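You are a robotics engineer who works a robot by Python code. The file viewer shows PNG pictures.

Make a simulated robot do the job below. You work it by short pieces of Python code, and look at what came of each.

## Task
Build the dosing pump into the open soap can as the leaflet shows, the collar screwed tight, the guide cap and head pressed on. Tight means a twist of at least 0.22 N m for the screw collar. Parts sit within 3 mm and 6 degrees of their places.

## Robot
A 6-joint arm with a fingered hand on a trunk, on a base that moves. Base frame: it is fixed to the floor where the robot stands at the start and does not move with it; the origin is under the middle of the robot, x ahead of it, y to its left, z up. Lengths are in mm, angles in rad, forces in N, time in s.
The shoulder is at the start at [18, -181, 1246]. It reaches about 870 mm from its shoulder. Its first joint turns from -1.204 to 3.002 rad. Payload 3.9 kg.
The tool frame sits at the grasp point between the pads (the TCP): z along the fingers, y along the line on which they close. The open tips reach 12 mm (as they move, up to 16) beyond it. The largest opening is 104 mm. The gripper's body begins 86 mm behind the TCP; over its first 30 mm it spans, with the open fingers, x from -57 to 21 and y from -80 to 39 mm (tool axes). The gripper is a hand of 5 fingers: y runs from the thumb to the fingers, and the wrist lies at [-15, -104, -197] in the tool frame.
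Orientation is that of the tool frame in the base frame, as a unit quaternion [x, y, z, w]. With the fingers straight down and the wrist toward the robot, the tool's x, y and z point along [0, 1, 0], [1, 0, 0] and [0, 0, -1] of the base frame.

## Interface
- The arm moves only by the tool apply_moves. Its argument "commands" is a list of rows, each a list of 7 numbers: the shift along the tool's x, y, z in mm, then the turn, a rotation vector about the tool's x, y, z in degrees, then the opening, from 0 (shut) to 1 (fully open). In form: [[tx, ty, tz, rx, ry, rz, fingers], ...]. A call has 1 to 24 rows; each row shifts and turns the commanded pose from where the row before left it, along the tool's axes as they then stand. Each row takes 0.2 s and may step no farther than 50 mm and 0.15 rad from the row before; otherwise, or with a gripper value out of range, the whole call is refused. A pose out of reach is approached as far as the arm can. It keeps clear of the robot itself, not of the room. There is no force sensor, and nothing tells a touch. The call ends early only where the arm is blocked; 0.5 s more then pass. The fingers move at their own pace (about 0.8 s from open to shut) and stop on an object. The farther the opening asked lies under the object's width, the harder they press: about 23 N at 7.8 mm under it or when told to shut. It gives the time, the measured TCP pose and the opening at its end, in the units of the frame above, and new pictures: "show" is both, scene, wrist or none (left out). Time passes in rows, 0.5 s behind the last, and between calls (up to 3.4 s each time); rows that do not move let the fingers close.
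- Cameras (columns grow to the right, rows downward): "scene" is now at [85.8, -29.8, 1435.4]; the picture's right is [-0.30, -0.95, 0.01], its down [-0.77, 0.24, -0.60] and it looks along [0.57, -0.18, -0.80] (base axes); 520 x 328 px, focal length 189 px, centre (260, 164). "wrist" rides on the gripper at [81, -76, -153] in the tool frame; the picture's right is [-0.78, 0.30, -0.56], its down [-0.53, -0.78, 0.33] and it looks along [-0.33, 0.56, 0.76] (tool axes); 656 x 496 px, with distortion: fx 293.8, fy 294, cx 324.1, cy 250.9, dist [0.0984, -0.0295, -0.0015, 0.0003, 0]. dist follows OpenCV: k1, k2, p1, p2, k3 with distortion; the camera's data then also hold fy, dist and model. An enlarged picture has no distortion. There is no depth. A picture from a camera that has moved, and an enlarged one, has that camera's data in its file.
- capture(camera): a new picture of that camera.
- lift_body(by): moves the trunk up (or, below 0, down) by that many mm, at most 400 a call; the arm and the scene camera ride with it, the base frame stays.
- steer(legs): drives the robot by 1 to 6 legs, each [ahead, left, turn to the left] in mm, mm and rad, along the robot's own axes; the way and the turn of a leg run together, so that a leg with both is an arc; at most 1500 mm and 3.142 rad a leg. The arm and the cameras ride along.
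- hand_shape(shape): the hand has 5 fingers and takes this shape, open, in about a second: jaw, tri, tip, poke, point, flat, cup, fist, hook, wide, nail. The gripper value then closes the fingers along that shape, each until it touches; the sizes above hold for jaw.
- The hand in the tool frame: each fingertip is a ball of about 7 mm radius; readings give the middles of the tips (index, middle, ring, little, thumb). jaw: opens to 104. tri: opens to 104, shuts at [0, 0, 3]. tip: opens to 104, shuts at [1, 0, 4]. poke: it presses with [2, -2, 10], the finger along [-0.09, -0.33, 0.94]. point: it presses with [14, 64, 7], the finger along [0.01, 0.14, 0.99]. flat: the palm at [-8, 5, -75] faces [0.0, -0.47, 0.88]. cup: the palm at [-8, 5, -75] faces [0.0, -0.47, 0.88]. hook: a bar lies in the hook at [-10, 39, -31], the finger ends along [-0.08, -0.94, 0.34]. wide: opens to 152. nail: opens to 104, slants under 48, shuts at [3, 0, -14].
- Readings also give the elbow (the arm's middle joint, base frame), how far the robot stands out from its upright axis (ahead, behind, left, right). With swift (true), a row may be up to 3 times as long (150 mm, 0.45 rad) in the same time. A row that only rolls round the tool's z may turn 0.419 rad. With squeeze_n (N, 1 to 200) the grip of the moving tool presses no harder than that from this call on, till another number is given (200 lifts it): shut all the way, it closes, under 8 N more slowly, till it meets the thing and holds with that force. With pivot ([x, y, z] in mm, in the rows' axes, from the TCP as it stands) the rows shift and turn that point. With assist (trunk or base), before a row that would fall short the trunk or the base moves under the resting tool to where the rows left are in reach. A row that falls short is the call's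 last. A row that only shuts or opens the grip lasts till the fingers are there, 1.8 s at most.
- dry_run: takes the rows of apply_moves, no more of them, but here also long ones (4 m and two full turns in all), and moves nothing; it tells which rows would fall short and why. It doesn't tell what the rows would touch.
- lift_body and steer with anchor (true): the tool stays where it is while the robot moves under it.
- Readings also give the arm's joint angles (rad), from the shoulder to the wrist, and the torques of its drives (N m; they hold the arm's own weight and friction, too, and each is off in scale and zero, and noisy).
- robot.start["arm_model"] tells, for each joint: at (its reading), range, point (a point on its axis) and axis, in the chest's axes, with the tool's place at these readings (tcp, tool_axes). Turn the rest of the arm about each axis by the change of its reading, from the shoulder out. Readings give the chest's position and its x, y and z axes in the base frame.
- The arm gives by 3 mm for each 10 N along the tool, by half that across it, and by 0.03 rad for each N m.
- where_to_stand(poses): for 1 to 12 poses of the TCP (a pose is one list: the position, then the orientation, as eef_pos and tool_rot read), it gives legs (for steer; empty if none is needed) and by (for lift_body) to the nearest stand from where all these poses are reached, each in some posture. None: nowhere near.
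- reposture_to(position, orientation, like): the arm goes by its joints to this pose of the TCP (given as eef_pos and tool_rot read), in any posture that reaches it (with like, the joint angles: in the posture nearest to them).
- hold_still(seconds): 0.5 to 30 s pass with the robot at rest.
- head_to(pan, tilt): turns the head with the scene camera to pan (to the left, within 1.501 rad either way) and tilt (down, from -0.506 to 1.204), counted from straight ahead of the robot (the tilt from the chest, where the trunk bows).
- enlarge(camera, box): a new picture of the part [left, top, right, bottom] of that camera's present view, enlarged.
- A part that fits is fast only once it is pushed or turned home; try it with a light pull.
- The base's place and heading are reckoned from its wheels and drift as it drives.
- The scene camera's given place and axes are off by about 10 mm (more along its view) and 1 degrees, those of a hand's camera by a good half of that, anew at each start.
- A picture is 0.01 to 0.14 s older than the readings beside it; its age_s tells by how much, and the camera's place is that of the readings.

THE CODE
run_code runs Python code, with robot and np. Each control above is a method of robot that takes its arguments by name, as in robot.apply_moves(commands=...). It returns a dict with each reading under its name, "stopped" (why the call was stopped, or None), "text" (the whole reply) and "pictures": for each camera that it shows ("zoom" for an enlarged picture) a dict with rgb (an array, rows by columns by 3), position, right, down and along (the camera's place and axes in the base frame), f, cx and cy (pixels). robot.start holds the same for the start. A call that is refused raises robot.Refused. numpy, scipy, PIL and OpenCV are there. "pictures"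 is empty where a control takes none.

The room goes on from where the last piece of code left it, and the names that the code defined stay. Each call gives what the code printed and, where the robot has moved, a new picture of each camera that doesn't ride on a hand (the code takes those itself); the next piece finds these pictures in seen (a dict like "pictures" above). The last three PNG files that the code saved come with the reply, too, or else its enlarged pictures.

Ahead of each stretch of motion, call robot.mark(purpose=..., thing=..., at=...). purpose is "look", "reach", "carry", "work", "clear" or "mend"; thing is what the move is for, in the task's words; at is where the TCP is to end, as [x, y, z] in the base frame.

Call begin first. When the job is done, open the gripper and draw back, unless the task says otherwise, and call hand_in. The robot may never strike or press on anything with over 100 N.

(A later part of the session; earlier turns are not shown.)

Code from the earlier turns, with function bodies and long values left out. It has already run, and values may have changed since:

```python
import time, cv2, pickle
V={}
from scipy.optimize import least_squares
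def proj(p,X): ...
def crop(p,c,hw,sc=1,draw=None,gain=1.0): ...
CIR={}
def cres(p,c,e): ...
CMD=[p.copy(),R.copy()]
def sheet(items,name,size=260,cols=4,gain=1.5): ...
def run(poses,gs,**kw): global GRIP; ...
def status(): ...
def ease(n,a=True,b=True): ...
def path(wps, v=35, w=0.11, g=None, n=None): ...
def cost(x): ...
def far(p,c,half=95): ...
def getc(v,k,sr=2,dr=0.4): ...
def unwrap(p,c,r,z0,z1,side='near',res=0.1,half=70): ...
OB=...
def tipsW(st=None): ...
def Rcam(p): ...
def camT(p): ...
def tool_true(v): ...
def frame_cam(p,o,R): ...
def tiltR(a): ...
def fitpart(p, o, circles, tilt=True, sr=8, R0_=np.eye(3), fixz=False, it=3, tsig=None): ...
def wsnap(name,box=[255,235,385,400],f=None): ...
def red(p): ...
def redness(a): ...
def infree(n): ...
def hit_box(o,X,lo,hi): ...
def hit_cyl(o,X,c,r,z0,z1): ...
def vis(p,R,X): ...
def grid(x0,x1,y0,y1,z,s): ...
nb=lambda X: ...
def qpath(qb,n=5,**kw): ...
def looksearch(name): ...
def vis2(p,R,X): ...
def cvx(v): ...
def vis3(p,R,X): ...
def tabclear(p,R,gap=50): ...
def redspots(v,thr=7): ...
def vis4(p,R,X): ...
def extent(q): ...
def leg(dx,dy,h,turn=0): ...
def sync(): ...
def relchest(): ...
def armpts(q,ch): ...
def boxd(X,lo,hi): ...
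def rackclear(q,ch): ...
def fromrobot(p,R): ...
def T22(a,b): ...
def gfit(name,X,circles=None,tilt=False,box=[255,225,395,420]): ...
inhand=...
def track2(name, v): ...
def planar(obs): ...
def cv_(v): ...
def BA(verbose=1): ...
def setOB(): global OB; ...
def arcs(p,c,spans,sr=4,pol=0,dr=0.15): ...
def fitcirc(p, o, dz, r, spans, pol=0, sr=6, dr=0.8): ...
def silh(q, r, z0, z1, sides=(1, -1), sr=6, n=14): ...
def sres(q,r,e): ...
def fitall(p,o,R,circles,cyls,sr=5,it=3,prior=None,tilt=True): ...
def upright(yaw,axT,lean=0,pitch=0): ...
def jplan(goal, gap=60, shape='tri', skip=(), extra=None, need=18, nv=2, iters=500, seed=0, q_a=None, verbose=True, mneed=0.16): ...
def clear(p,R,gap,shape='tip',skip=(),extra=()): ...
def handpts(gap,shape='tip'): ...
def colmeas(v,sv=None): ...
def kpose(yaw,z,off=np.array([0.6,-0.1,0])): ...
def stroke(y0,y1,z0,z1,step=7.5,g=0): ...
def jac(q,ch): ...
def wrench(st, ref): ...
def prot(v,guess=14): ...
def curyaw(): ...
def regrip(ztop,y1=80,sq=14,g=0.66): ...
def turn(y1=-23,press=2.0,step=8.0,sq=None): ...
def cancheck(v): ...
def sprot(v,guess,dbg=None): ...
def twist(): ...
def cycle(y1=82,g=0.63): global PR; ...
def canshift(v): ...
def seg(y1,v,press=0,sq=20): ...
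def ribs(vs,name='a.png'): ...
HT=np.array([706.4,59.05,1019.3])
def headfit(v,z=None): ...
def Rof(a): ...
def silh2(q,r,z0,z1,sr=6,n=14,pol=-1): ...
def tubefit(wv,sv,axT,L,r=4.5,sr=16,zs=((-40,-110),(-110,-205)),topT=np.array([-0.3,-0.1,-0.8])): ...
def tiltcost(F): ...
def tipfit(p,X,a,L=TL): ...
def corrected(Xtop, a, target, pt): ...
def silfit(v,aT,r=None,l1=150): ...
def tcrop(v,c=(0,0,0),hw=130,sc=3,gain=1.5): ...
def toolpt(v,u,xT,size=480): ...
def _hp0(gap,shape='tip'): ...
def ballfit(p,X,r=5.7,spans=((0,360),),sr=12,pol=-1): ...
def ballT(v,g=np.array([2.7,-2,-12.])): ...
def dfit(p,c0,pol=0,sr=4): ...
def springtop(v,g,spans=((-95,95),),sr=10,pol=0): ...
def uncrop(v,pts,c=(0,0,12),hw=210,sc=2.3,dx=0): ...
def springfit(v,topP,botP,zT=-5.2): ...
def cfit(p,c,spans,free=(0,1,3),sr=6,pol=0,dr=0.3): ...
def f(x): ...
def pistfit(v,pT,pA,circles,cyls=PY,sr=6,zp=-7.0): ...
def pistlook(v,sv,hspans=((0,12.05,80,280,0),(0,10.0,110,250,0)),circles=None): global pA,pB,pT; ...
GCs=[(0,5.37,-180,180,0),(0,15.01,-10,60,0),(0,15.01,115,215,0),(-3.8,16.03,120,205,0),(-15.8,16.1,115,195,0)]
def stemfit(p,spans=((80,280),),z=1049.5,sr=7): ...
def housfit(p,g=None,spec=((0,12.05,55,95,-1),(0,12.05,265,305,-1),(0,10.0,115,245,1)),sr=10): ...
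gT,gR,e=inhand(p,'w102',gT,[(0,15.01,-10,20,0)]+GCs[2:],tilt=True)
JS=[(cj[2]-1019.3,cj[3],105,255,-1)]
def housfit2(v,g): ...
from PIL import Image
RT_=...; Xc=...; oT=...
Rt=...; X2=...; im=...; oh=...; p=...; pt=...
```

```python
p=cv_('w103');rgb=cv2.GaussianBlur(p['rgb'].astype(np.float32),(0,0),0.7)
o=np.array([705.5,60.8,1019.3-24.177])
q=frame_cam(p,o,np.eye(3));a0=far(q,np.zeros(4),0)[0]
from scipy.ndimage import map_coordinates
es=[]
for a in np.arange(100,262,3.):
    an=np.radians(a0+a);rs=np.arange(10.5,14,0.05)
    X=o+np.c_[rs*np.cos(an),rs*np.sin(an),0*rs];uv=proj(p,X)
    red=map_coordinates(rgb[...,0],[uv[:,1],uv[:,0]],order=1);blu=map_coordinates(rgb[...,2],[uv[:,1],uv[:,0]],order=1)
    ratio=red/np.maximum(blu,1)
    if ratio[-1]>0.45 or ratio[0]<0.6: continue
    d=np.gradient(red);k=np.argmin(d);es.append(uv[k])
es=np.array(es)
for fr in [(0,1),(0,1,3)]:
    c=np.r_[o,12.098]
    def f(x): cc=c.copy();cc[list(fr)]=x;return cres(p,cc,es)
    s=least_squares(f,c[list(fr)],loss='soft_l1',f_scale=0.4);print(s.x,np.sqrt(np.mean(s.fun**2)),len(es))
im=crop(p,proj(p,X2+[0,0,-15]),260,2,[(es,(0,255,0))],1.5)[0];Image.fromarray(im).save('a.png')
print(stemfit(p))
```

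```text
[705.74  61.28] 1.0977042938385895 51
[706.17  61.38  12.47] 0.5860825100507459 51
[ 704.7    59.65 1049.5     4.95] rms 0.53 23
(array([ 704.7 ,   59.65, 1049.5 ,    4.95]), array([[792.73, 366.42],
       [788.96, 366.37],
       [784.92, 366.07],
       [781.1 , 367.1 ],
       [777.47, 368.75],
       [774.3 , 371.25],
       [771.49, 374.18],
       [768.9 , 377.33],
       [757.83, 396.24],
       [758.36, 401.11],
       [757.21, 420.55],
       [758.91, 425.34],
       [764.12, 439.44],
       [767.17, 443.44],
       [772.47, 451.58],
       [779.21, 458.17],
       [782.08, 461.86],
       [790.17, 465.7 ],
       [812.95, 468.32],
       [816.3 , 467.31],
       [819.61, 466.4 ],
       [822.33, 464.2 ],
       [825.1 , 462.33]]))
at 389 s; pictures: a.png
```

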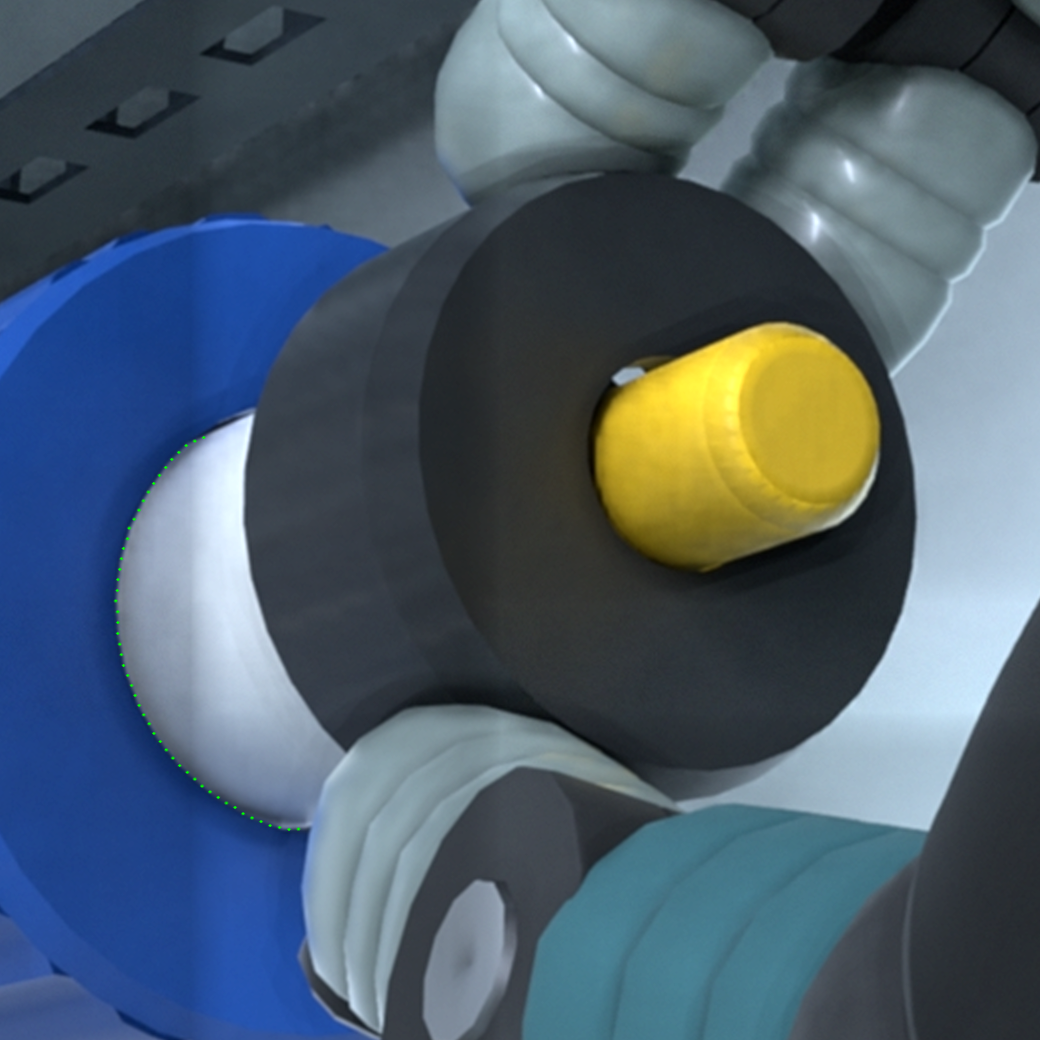

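```python
def junc(v,g,z=1019.3-24.177):
    p=cv_(v);rgb=cv2.GaussianBlur(p['rgb'].astype(np.float32),(0,0),0.7)
    o=np.array([g[0],g[1],z]);q=frame_cam(p,o,np.eye(3));a0=far(q,np.zeros(4),0)[0];es=[]
    for a in np.arange(100,262,3.):
        an=np.radians(a0+a);rs=np.arange(10.0,14.5,0.05)
        X=o+np.c_[rs*np.cos(an),rs*np.sin(an),0*rs];uv=proj(p,X)
        red=map_coordinates(rgb[...,0],[uv[:,1],uv[:,0]],order=1);blu=map_coordinates(rgb[...,2],[uv[:,1],uv[:,0]],order=1)
        ratio=red/np.maximum(blu,1)
        if ratio[-1]>0.45 or ratio[0]<0.6 or red[0]<70: continue
        es.append(uv[np.argmin(np.gradient(red))])
    es=np.array(es);c=np.r_[o,12.2]
    def f(x): cc=c.copy();cc[:2]=x;return cres(p,cc,es)
    s=least_squares(f,c[:2],loss='soft_l1',f_scale=0.4);print('junction',s.x,'rms %.2f'%np.sqrt(np.mean(s.fun**2)),len(es));return s.x,es
GC2=[(0,15.01,-10,60,0),(0,15.01,115,215,0),(-3.8,16.03,120,205,0),(-15.8,16.1,115,195,0)]
def capfit(v,g=None):
    p=cv_(v);pt,Rt=tool_true(v);X=pt+Rt@(gT if g is None else g)
    X,R,e,rms=fitall(p,X,np.eye(3),GC2,[],sr=6);print('cap',X,'axis',R[:,2].round(3),'in tool',Rt.T@(X-pt),'rms %.2f'%rms);return X,R,e
tgt=CMD[0]+[2.2,0.3,-2.0]
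robot.mark(purpose='carry',thing='guide cap',at=list(tgt))
ps=[(CMD[0]+[1.3,0.2,-0.7],CMD[1]),(tgt,CMD[1])]
run(ps,[0,0])
p=wsnap('w104',[205,235,395,410]);X,R,e=capfit('w104');j,es=junc('w104',[705.7,61.2]);print('shift',j-X[:2])
im=crop(p,proj(p,X+[0,0,-15]),260,2,[(e,(255,0,0)),(es,(0,255,0))],1.5)[0];Image.fromarray(im).save('a.png')
```

```text
t 390.1 tcp [ 705.    59.7 1035.2] err [-1.71  0.83  3.49] roterr [-0.27  0.11 -0.15] gap 24.5 tips [9.4, 18.4, 3.6] [-9.9, 18.6, 3.9] [0.4, -19.8, 2.4] 
  q [0.817, 0.401, 0.0, 1.185, 0.771, -1.566, -0.728] tq [17.17, 6.01, -0.25, 8.52, -0.14, 0.84, -0.15] chest [-15.7, 23.1, 1338.8]
cap [ 707.45   60.36 1037.64] axis [0.   0.01 1.  ] in tool [-0.34  2.28 -2.05] rms 0.10
junction [707.05  60.17] rms 0.88 54
shift [-0.4 -0.2]
at 390 s; pictures: scene, a.png
```

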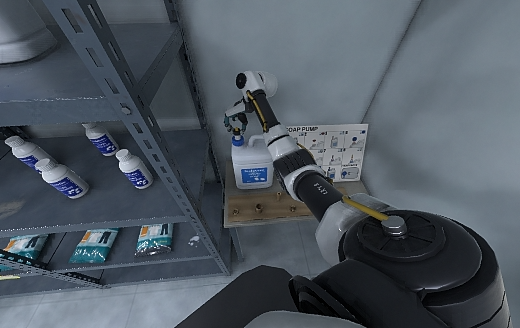

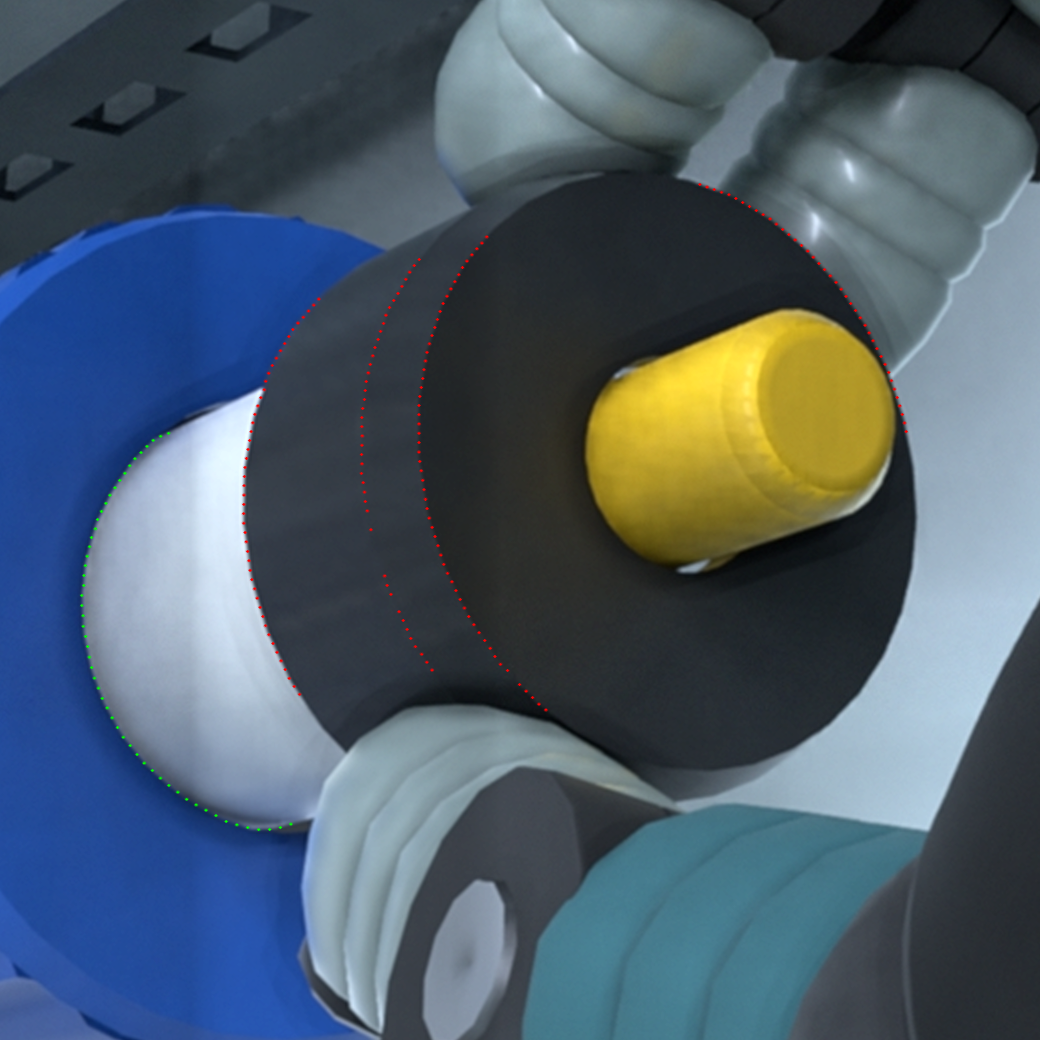

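```python
c0=CMD[0].copy()
robot.mark(purpose='work',thing='guide cap',at=list(c0+[-0.4,-0.2,-16]))
ps=[(c0+[-0.4,-0.2,-d],CMD[1]) for d in (1.5,3.5,5.5,7.5,9.5,11)]
run(ps,[0]*len(ps),squeeze_n=20)
p=wsnap('w105',[205,235,395,410]);X,R,e=capfit('w105');j,es=junc('w105',[706.5,60.2]);print('shift',j-X[:2])
im=crop(p,proj(p,X+[0,0,-10]),290,1.8,[(e,(255,0,0)),(es,(0,255,0))],1.5)[0];Image.fromarray(im).save('a.png')
```

```text
t 391.6 tcp [ 703.2   56.9 1024.4] err [-3.11 -1.77  3.69] roterr [-0.27  0.11 -0.15] gap 22.2 tips [9.4, 18.4, 3.6] [-9.6, 18.4, 3.0] [-0.3, -19.5, 2.7] 
  q [0.798, 0.4, 0.0, 1.18, 0.773, -1.546, -0.738] tq [16.75, 5.97, -0.01, 8.3, -0.07, 0.93, -0.16] chest [-15.8, 23.0, 1338.8]
cap [ 705.57   59.22 1025.69] axis [0.   0.01 1.  ] in tool [-0.93  2.74 -1.86] rms 0.17
junction [705.8  59.4] rms 0.24 25
shift [0.23 0.18]
at 392 s; pictures: scene, a.png
```

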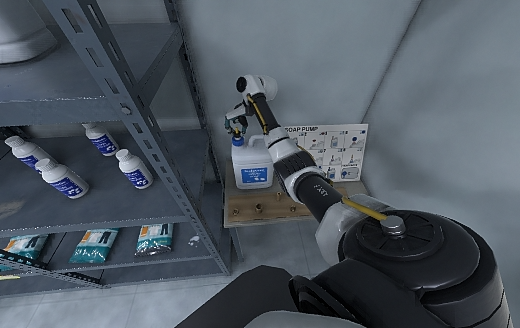

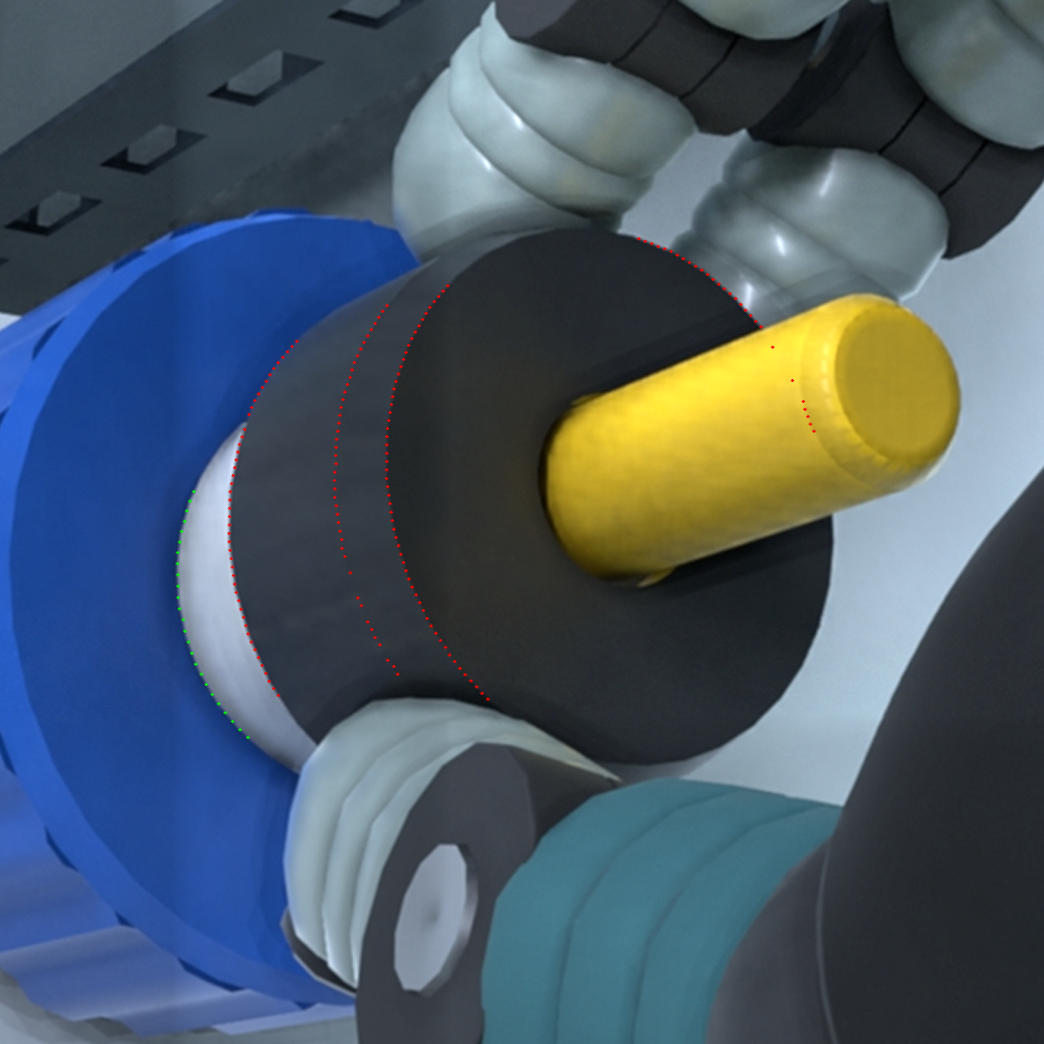

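```python
c0=CMD[0].copy()
robot.mark(purpose='work',thing='guide cap',at=list(c0+[0,0,-7]))
ps=[(c0+[0.1,0.1,-d],CMD[1]) for d in (1.5,3,4.5,6,7)]
run(ps,[0]*len(ps),squeeze_n=23)
p=wsnap('w106',[205,235,395,410]);X,R,e=capfit('w106');j,es=junc('w106',[706.,59.6]);print('shift',j-X[:2])
im=crop(p,proj(p,X+[0,0,-6]),290,1.8,[(e,(255,0,0)),(es,(0,255,0))],1.5)[0];Image.fromarray(im).save('a.png')
```

```text
t 392.9 tcp [ 704.5   59.3 1021.2] err [-1.91  0.53  7.49] roterr [ 0.03 -0.17 -0.28] gap 21.2 tips [10.1, 17.1, 3.5] [-9.0, 18.6, 4.2] [-1.1, -18.8, 3.2] 
  q [0.803, 0.396, 0.0, 1.161, 0.771, -1.529, -0.75] tq [13.64, 4.94, -0.06, 5.37, -0.25, 0.75, -0.24] chest [-17.7, 22.8, 1340.1]
cap [ 706.69   61.27 1023.86] axis [0.01 0.01 1.  ] in tool [-0.32  2.19 -2.96] rms 0.14
junction [706.37  60.78] rms 0.29 30
shift [-0.32 -0.49]
at 393 s; pictures: scene, a.png
```

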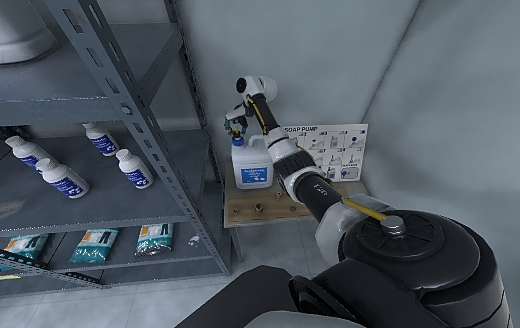

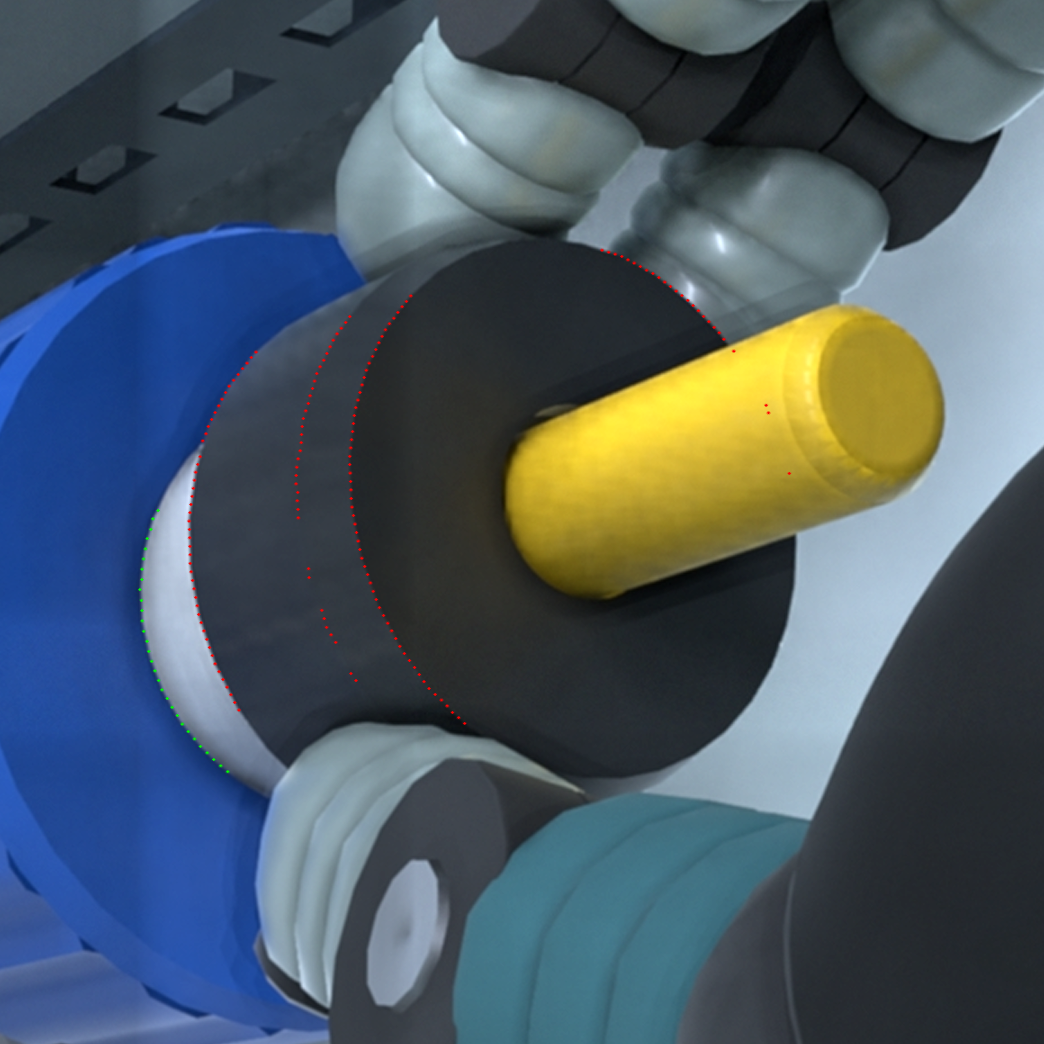

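```python
def capheight(v,g=[706.,59.8]):
    X,R,e=capfit(v);j,es=junc(v,g);p=cv_(v)
    d=X[:2]-p['position'][:2];d/=np.linalg.norm(d);n=np.array([-d[1],d[0]])
    def f(x): return cres(p,np.r_[X[:2]+n*x[1],x[0],12.2],es)
    s=least_squares(f,[995,0],loss='soft_l1',f_scale=0.4);print(v,'cap top over collar %.2f'%(X[2]-s.x[0]),'side %.2f'%s.x[1]);return X,e,es
for v in ['w105','w106']: capheight(v)
c0=CMD[0].copy()
robot.mark(purpose='work',thing='guide cap',at=list(c0+[0,0,-6]))
ps=[(c0+[-0.2,-0.2,-d],CMD[1]) for d in (1.5,3,4.5,6)]
run(ps,[0]*len(ps),squeeze_n=23)
p=wsnap('w107',[205,235,395,410]);X,e,es=capheight('w107')
im=crop(p,proj(p,X+[0,0,-6]),290,1.8,[(e,(255,0,0)),(es,(0,255,0))],1.5)[0];Image.fromarray(im).save('a.png')
```

```text
cap [ 705.57   59.22 1025.69] axis [0.   0.01 1.  ] in tool [-0.93  2.74 -1.86] rms 0.17
junction [705.8   59.39] rms 0.22 31
w105 cap top over collar 30.04 side 0.05
cap [ 706.69   61.27 1023.86] axis [0.01 0.01 1.  ] in tool [-0.32  2.19 -2.96] rms 0.14
junction [706.37  60.78] rms 0.24 32
w106 cap top over collar 29.63 side -0.32
t 394.1 tcp [ 704.2   57.7 1019.8] err [-2.01 -0.87 12.09] roterr [-0.01 -0.4  -0.04] gap 21.6 tips [9.6, 17.0, 3.3] [-9.2, 18.1, 3.1] [-0.2, -19.2, 2.8] 
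  q [0.799, 0.396, 0.0, 1.157, 0.773, -1.52, -0.756] tq [9.79, 4.46, -0.05, 3.31, -0.19, -0.18, -0.17] chest [-18.5, 23.4, 1339.8]
cap [ 706.19   59.32 1023.5 ] axis [0. 0. 1.] in tool [-0.12  1.98 -3.35] rms 0.13
junction [706.46  59.45] rms 0.24 27
w107 cap top over collar 27.83 side -0.00
at 394 s; pictures: scene, a.png
```

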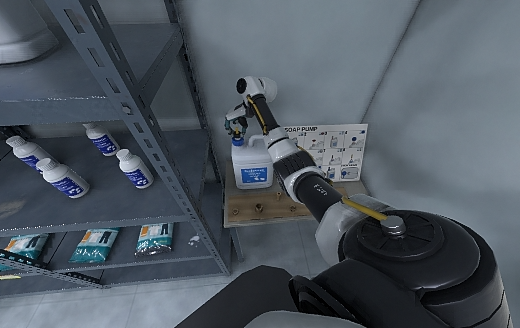

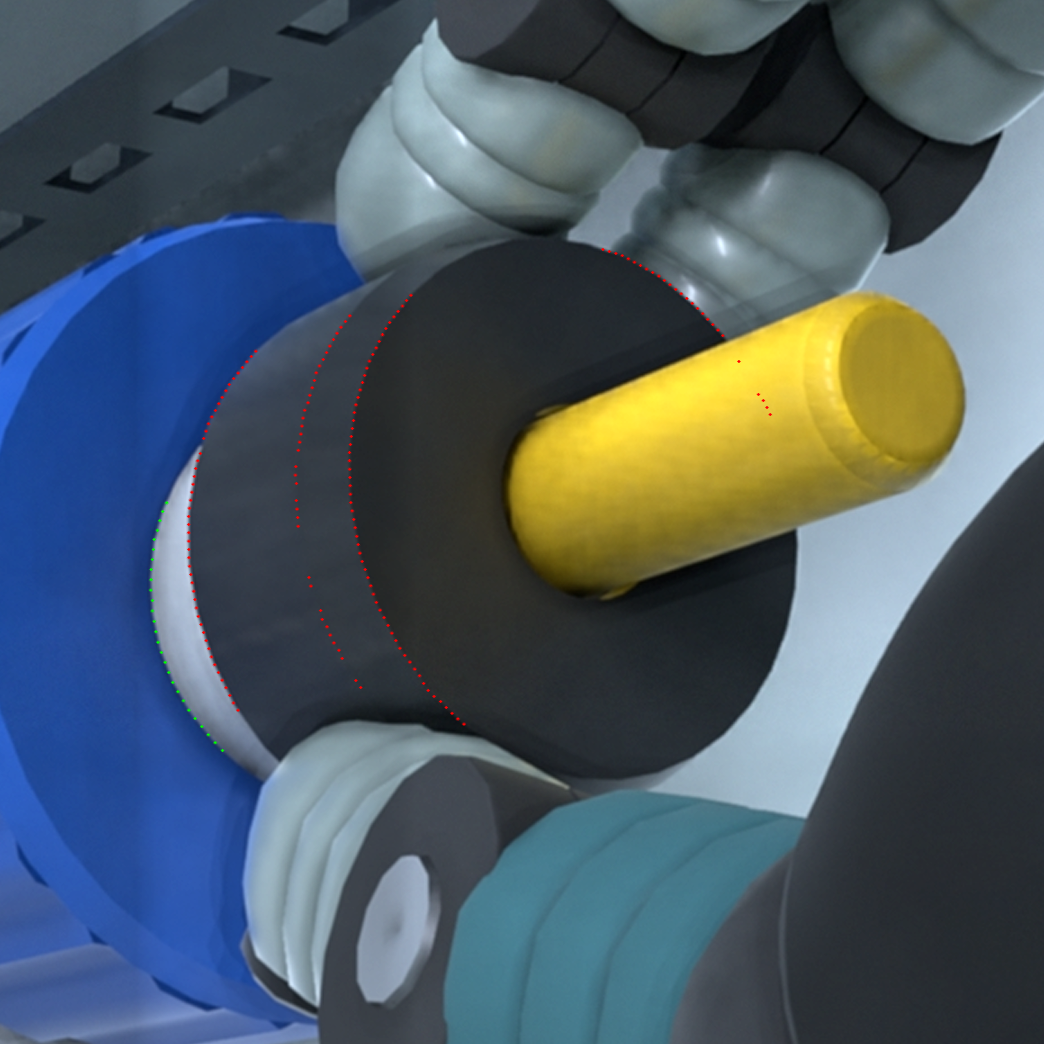

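```python
c0=CMD[0].copy()
robot.mark(purpose='work',thing='guide cap',at=list(c0+[0,0,-7]))
ps=[(c0+[0,0,-d],CMD[1]) for d in (1.8,3.6,5.4,7)]
run(ps,[0]*len(ps),squeeze_n=23)
p=wsnap('w108',[205,235,395,410]);X,e,es=capheight('w108')
im=crop(p,proj(p,X+[0,0,-6]),290,1.8,[(e,(255,0,0)),(es,(0,255,0))],1.5)[0];Image.fromarray(im).save('a.png')
```

```text
t 395.1 tcp [ 705.2   58.3 1017.6] err [-1.01 -0.27 16.89] roterr [ 0.27 -0.8  -0.04] gap 22.1 tips [9.7, 17.3, 2.5] [-9.2, 18.1, 3.1] [0.1, -19.5, 2.7] 
  q [0.796, 0.396, 0.0, 1.152, 0.775, -1.51, -0.764] tq [6.06, 3.4, -0.14, -0.26, -0.53, -0.59, -0.32] chest [-19.3, 23.8, 1339.9]
cap [ 697.     57.47 1031.51] axis [-0.05  0.02  1.  ] in tool [  5.5   -3.69 -13.76] rms 0.78
junction [704.43  60.6 ] rms 0.10 6
w108 cap top over collar 22.41 side 0.07
at 395 s; pictures: scene, a.png
```

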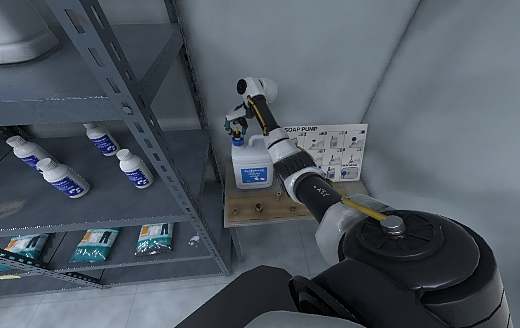

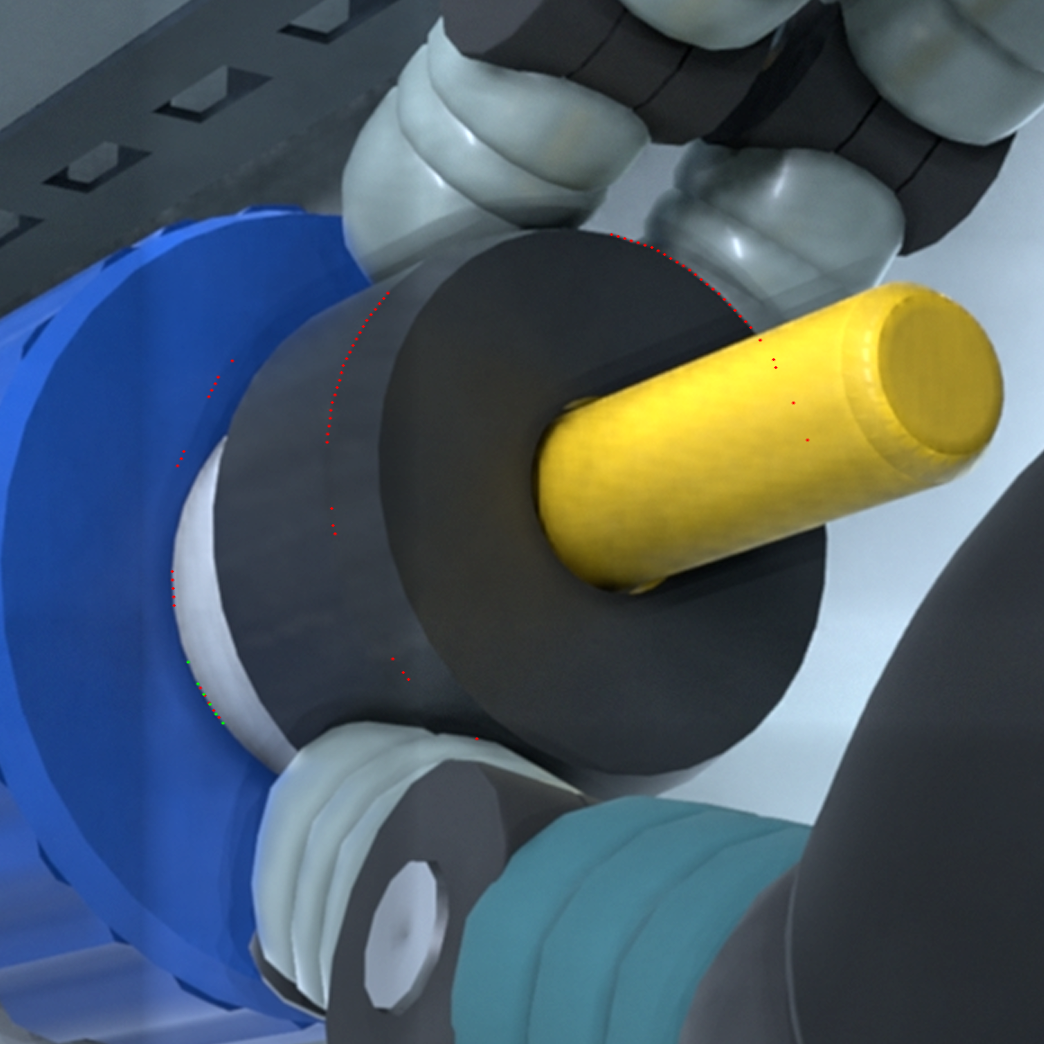

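```python
def capfit(v,g=None):
    p=cv_(v);pt,Rt=tool_true(v);best_=None
    for dz in ([0,-1,-2,-3,-4,-5,1] if g is None else [0]):
        X=pt+Rt@((gT+[0,0,dz]) if g is None else g)
        try: X,R,e,rms=fitall(p,X,np.eye(3),GC2,[],sr=5)
        except Exception: continue
        sc=rms+ (0.002*(200-len(e)))
        if best_ is None or sc<best_[0]: best_=(sc,X,R,e,rms)
    _,X,R,e,rms=best_;print('cap',X,'axis',R[:,2].round(3),'in tool',Rt.T@(X-pt),'rms %.2f'%rms,len(e));return X,R,e
X,e,es=capheight('w108');capheight('w107')
p=cv_('w108');im=crop(p,proj(p,X+[0,0,-6]),290,1.8,[(e,(255,0,0)),(es,(0,255,0))],1.5)[0];Image.fromarray(im).save('a.png')
```

```text
cap [ 704.3    60.49 1023.35] axis [0. 0. 1.] in tool [-0.35  1.56 -5.56] rms 0.14 166
junction [704.43  60.6 ] rms 0.10 6
w108 cap top over collar 27.93 side 0.06
cap [ 706.18   59.31 1023.52] axis [0. 0. 1.] in tool [-0.11  1.98 -3.36] rms 0.13 174
junction [706.46  59.45] rms 0.24 27
w107 cap top over collar 27.83 side -0.00
at 395 s; pictures: a.png
```

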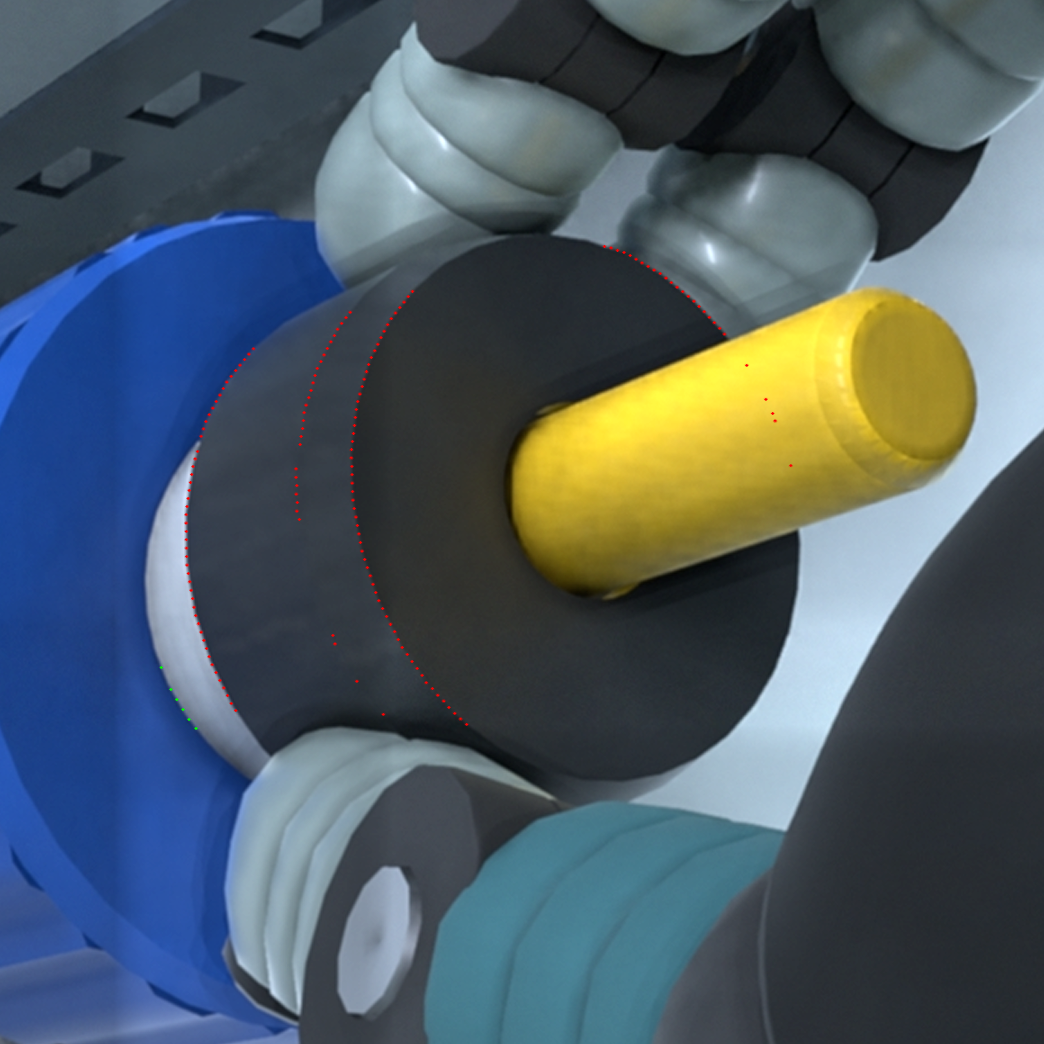

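```python
c0=CMD[0].copy()
robot.mark(purpose='work',thing='guide cap',at=list(c0+[0,0,16.5]))
ps=[(c0+[0,0,d],CMD[1]) for d in (4,9,13,15,16.5)]
run(ps,[0]*len(ps),squeeze_n=23)
p=wsnap('w109',[205,235,395,410]);X,e,es=capheight('w109',[705.5,60])
im=crop(p,proj(p,X+[0,0,-6]),290,1.8,[(e,(255,0,0)),(es,(0,255,0))],1.5)[0];Image.fromarray(im).save('a.png')
```

```text
t 396.3 tcp [ 705.3   58.4 1018.8] err [-0.91 -0.17  1.59] roterr [ 0.07  0.05 -0.04] gap 21.4 tips [10.7, 16.9, 4.5] [-9.2, 18.1, 3.1] [-1.3, -20.0, 2.8] 
  q [0.798, 0.396, 0.0, 1.168, 0.773, -1.532, -0.745] tq [16.83, 6.84, -0.24, 9.27, 0.01, 0.58, -0.06] chest [-14.7, 23.0, 1340.5]
cap [ 707.     58.56 1024.38] axis [0.   0.01 1.  ] in tool [-0.39  1.48 -4.11] rms 0.16 180
junction [707.69  58.84] rms 0.25 21
w109 cap top over collar 27.90 side -0.02
at 396 s; pictures: scene, a.png
```

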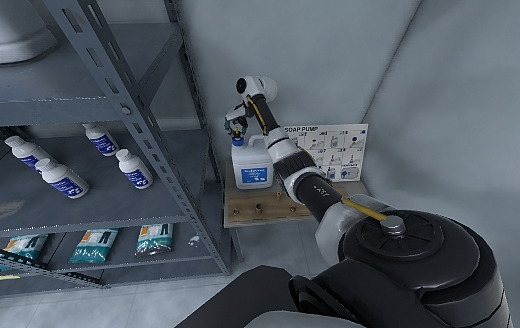

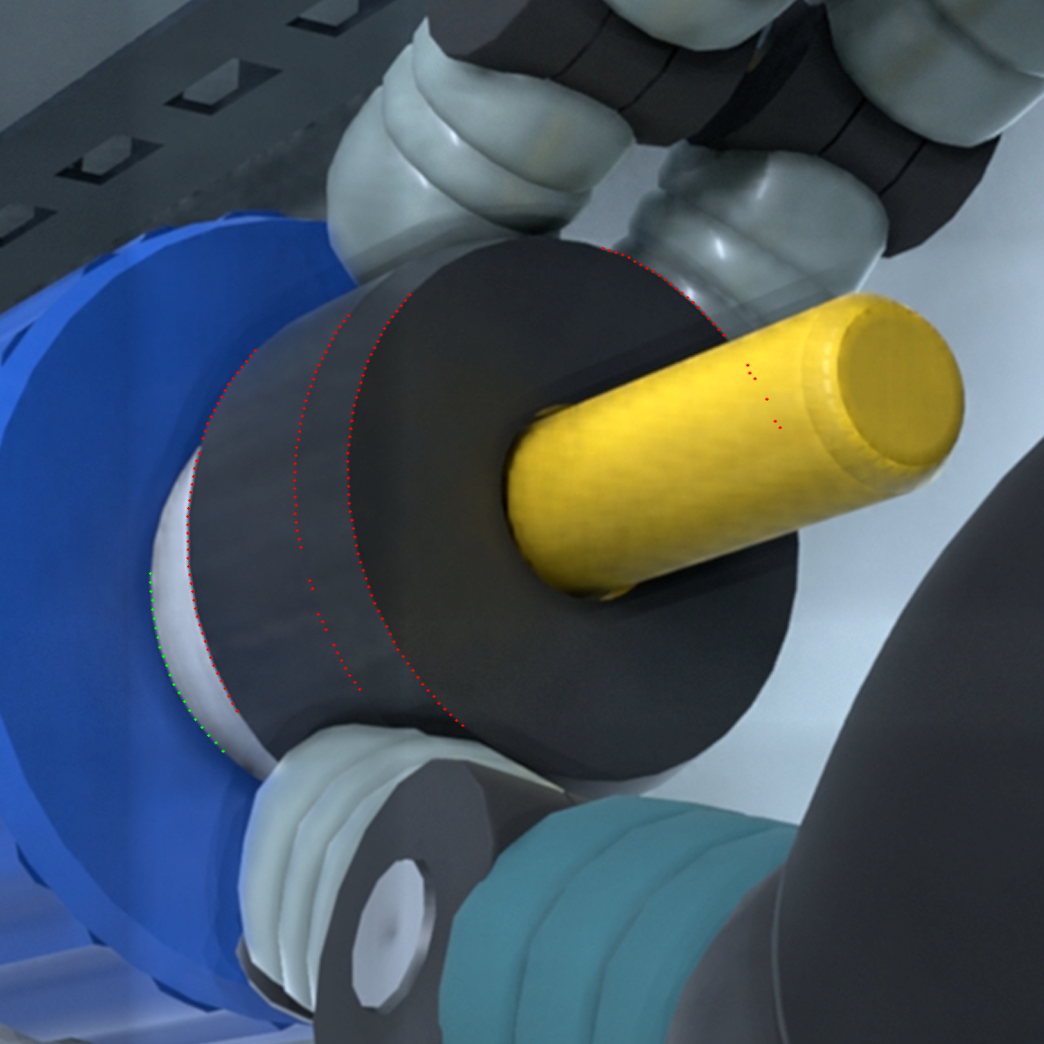

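```python
c0=CMD[0].copy()
robot.mark(purpose='work',thing='guide cap',at=list(c0+[0,0,2.5]))
ps=[(c0+[0,0,d],CMD[1]) for d in (1.3,2.5)]
run(ps,[0]*len(ps),squeeze_n=23)
p=wsnap('w110',[205,235,395,410]);X,e,es=capheight('w110',[706.5,59.3])
```

```text
t 397.0 tcp [ 705.5   58.  1019.5] err [-0.71 -0.57 -0.21] roterr [ 0.07  0.05 -0.04] gap 21.2 tips [10.7, 16.9, 4.5] [-9.2, 18.1, 3.1] [-1.3, -20.0, 2.8] 
  q [0.792, 0.398, 0.0, 1.18, 0.775, -1.538, -0.74] tq [19.52, 7.92, -0.02, 11.76, 0.14, 0.91, 0.0] chest [-13.2, 23.4, 1340.7]
cap [ 706.18   58.82 1021.88] axis [0. 0. 1.] in tool [-0.5   1.67 -3.13] rms 0.11 174
Traceback (most recent call last):
  File "code236", line 2, in capheight
    X,R,e=capfit(v);j,es=junc(v,g);p=cv_(v)
                         ~~~~^^^^^
  File "code233", line 13, in junc
    s=least_squares(f,c[:2],loss='soft_l1',f_scale=0.4);print('junction',s.x,'rms %.2f'%np.sqrt(np.mean(s.fun**2)),len(es));return s.x,es
  File "code233", line 12, in f
    def f(x): cc=c.copy();cc[:2]=x;return cres(p,cc,es)
                                          ~~~~^^^^^^^^^
  File "code10", line 24, in cres
    d=p['along']+np.outer((e[:,0]-p['cx'])/p['f'],p['right'])+np.outer((e[:,1]-p['cy'])/p['f'],p['down'])
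                           ~^^^^^
IndexError: too many indices for array: array is 1-dimensional, but 2 were indexed
at 397 s; pictures: scene, 1711_zoom.png, 1712_zoom.png, 1713_zoom.png
```

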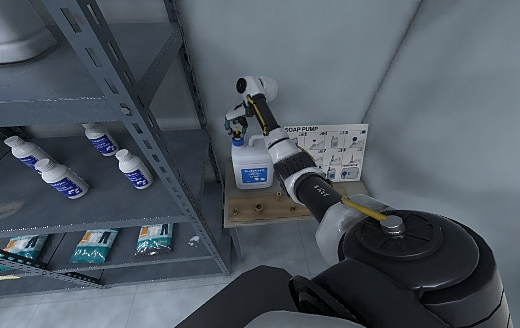

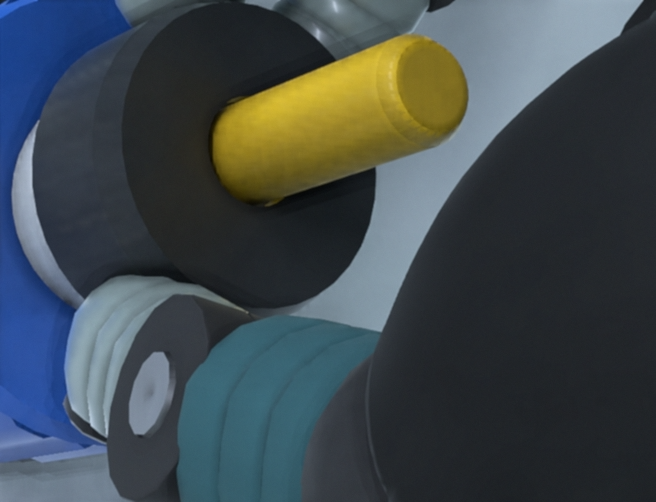

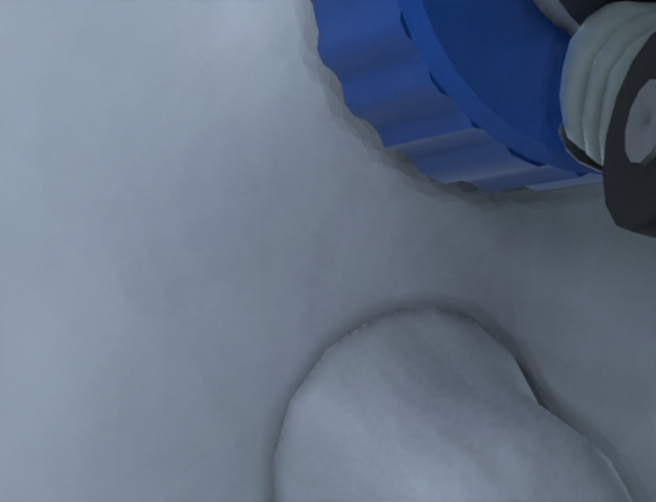

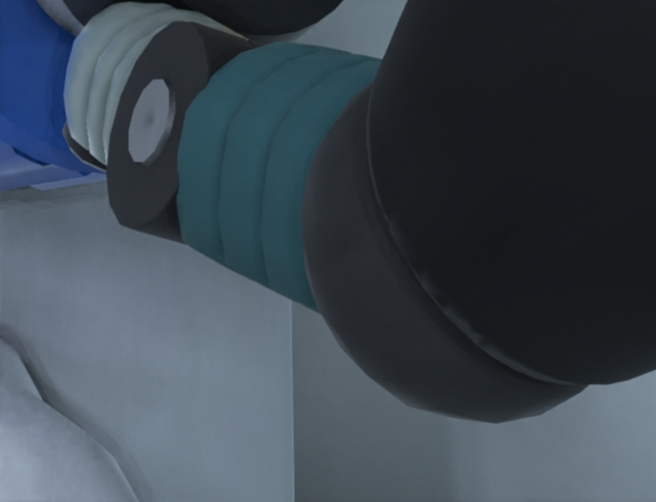

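```python
X,e,es=capheight('w110',[705.3,58.5])
print(list(V.keys()))
print({k:np.round(v,1).tolist() for k,v in CIR.items() if 'head' in k or 'post' in k or 'h' in k[:2]})
print({k:(np.round(v,1).tolist() if hasattr(v,'shape') else v) for k,v in OB.items()})
```

```text
cap [ 706.18   58.82 1021.88] axis [0. 0. 1.] in tool [-0.5   1.67 -3.13] rms 0.11 174
junction [705.64  58.55] rms 0.29 26
w110 cap top over collar 27.85 side -0.03
['s0', 'w0', 's0b', 's1', 'w1', 's2', 'w2', 'hs', 'w3', 'w4', 'w5', 'w6', 'w7', 'w8', 's8', 's8b', 'w8b', 'w9', 's9', 's9b', 'w10', 's10', 's11', 's12', 'w13', 's13', 'w13b', 'w14', 'w15', 'w15b', 'w15c', 'w16', 'w16b', 'w17', 'w18', 's19', 's20', 'w20', 's21', 'w21', 's21b', 'w22', 's22', 'w22b', 'w23', 'w24', 'w25', 'w26', 'w27', 'w28', 'w29', 's30', 'w30', 's31', 'w31', 'w32', 'w33', 'w34', 'w35', 'w36', 'w37', 'w38', 's38', 'w39', 'w40', 's40', 'w41', 'w42', 's42', 's42b', 'w43', 'w43b', 's43', 'w44', 'w45', 'w46', 's46', 'w47', 's47', 'w48', 's48', 'w49', 's49', 'w50', 's50', 'w51', 's51', 'w52', 's52', 'w53', 'w54', 's54', 'w55', 's55', 'w56', 's56', 's56b', 'w57_0', 's57_0', 'w57_1', 's57_1', 'w57_2', 's57_2', 'w57_3', 's57_3', 'w58', 'w58_0', 's58_0', 'w59', 's59', 'w60', 's60', 'w61', 'w62', 's62', 'w63', 's63', 'w64', 's64', 'w65', 's65', 'w66', 'w67', 's67', 'w68', 's68', 'w69', 'w70', 'w71', 'w72', 'w73', 'w74', 'w75', 's75', 'w76', 'w77', 's77', 'w78', 'w79', 's79', 'w80', 'w81', 'w82', 's82', 'w83', 's83', 'w84', 's84', 'w85', 'w86', 'w87', 's87', 'w88', 'w89', 'w90', 's90', 'w91', 's91', 'w92', 's92', 'w93', 's93', 'w94', 'w95', 's95', 'w96', 'w97', 'w98', 'w99', 'w100', 's100', 'w101', 's101', 'w102', 's102', 'w103', 'w104', 'w105', 'w106', 'w107', 'w108', 'w109', 'w110']
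{'hous_o': [516.9, -12.7, 803.1, 12.0], 'head_o': [529.4, -276.8, 733.2, 16.9]}
{'th': [(np.float64(566.8099860496951), np.float64(-112.73618404556893), 12, 756)], 'spring': [(np.float64(507.2702149845655), np.float64(-172.45658977919513), 14, 718)], 'pist': [(517.2, 97.9, 14.3, 716)], 'head': [(np.float64(529.308352783689), np.float64(-276.79938313349), 18, 734)], 'post': [(np.float64(496.1860896790205), np.float64(-272.2760213765697), 6, 722)], 'hh': [(np.float64(516.9348319350823), np.float64(-12.697904825348754), 18, 741)], 'hous': [(np.float64(706.4), np.float64(59.05), 12.1, 1020), (np.float64(706.4), np.float64(59.05), 25, 996), (np.float64(706.4), np.float64(59.05), 5, 1051)]}
at 397 s; pictures: none, as the robot has not moved
```

```python
Hd=np.array([529.3,-276.8,726.])
cands=[]
for v in V:
    try:
        p=cv_(v);u=proj(p,Hd);h,w=p['rgb'].shape[:2];z=(Hd-p['position'])@p['along']
        if z>0 and 10<u[0]<w-10 and 10<u[1]<h-10: cands.append((v,p['f']/z))
    except Exception as ex: pass
print([(v,round(s,1)) for v,s in cands])
items=[(v,Hd,55,[],v) for v,s in sorted(cands,key=lambda a:-a[1])[:16]]
sheet(items,'a.png',size=300,cols=4,gain=1.5)
```

```text
[('s0', np.float64(1.3)), ('w0', np.float64(2.0)), ('s0b', np.float64(0.6)), ('s1', np.float64(1.2)), ('w1', np.float64(1.8)), ('s2', np.float64(1.3)), ('w2', np.float64(1.9)), ('s8b', np.float64(1.3)), ('w9', np.float64(1.4)), ('s9', np.float64(1.3)), ('s9b', np.float64(0.6)), ('w10', np.float64(1.7)), ('s10', np.float64(1.3)), ('s12', np.float64(0.6)), ('w13', np.float64(1.9)), ('s13', np.float64(1.3)), ('w13b', np.float64(5.6)), ('w15', np.float64(1.0)), ('s19', np.float64(0.5)), ('s20', np.float64(0.5)), ('s22', np.float64(0.6)), ('s30', np.float64(1.1)), ('s31', np.float64(1.3)), ('s42', np.float64(1.3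)), ('s42b', np.float64(1.3)), ('s43', np.float64(1.3)), ('s60', np.float64(1.3)), ('s62', np.float64(1.3)), ('s63', np.float64(1.3)), ('s77', np.float64(1.3)), ('w79', np.float64(6.0)), ('s79', np.float64(1.3)), ('w82', np.float64(6.4)), ('s82', np.float64(1.3))]
at 397 s; pictures: a.png
```

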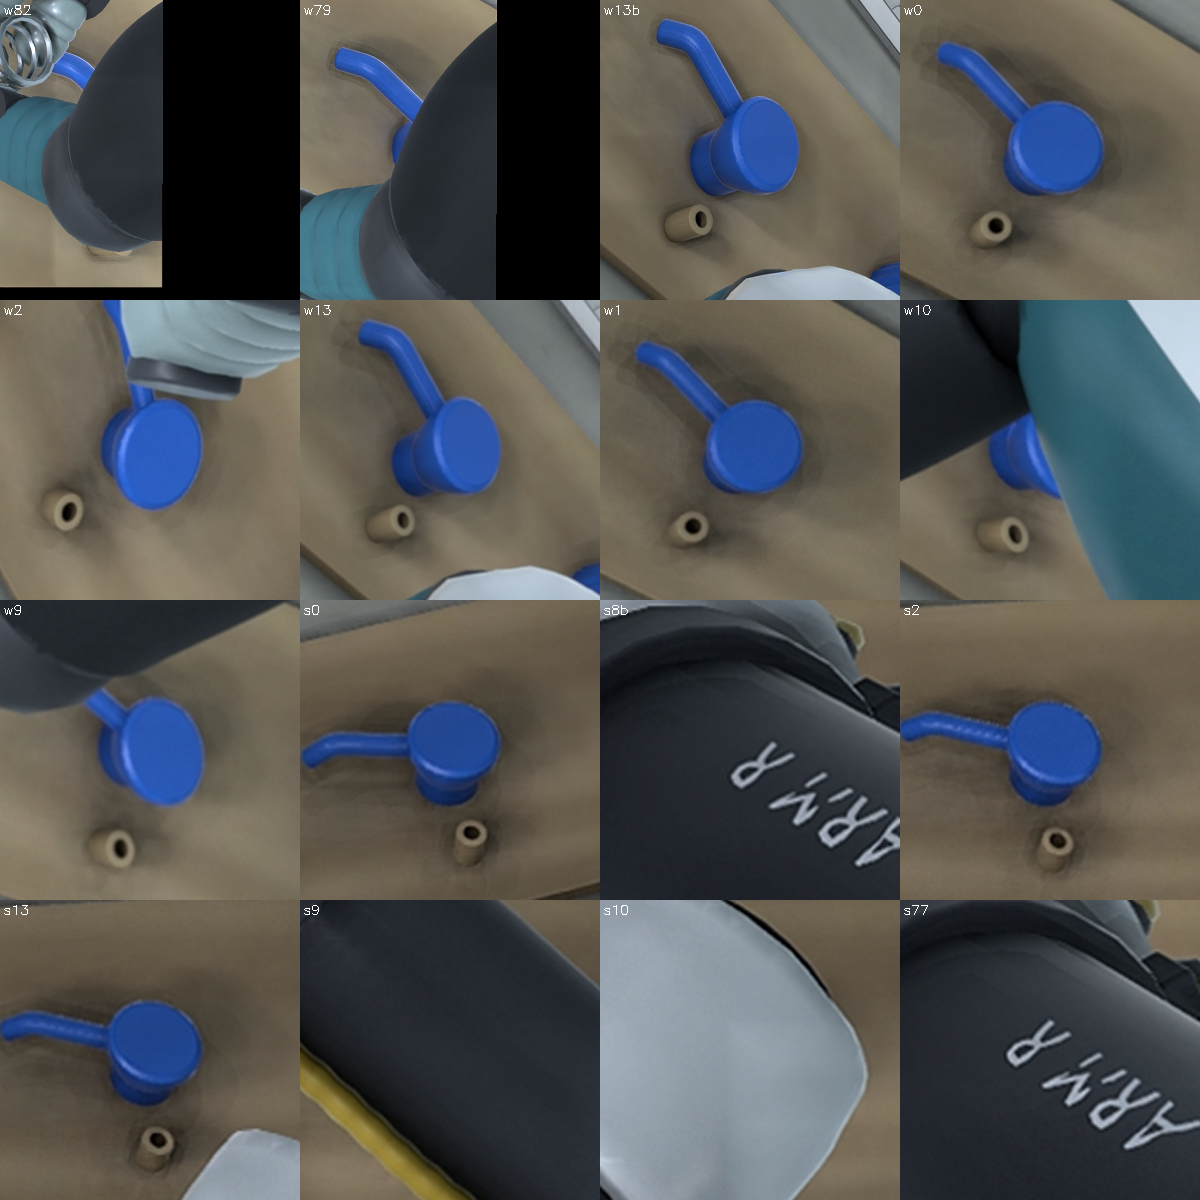

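```python
p=cv_('w13b');c=proj(p,Hd+[5,15,0]);im,tf=crop(p,c,230,2.3,[],1.8);Image.fromarray(im).save('a.png');print(tf,p['position'])
items=[(v,Hd+[5,15,0],55,[],v) for v in ['s31','s42','s42b','s43','s60','s62','s63','s79','s82']]
sheet(items,'b.png',size=340,cols=3,gain=1.5)
```

```text
(481, 395, 2.3) [ 316.49 -117.25  952.48]
at 397 s; pictures: a.png, b.png
```

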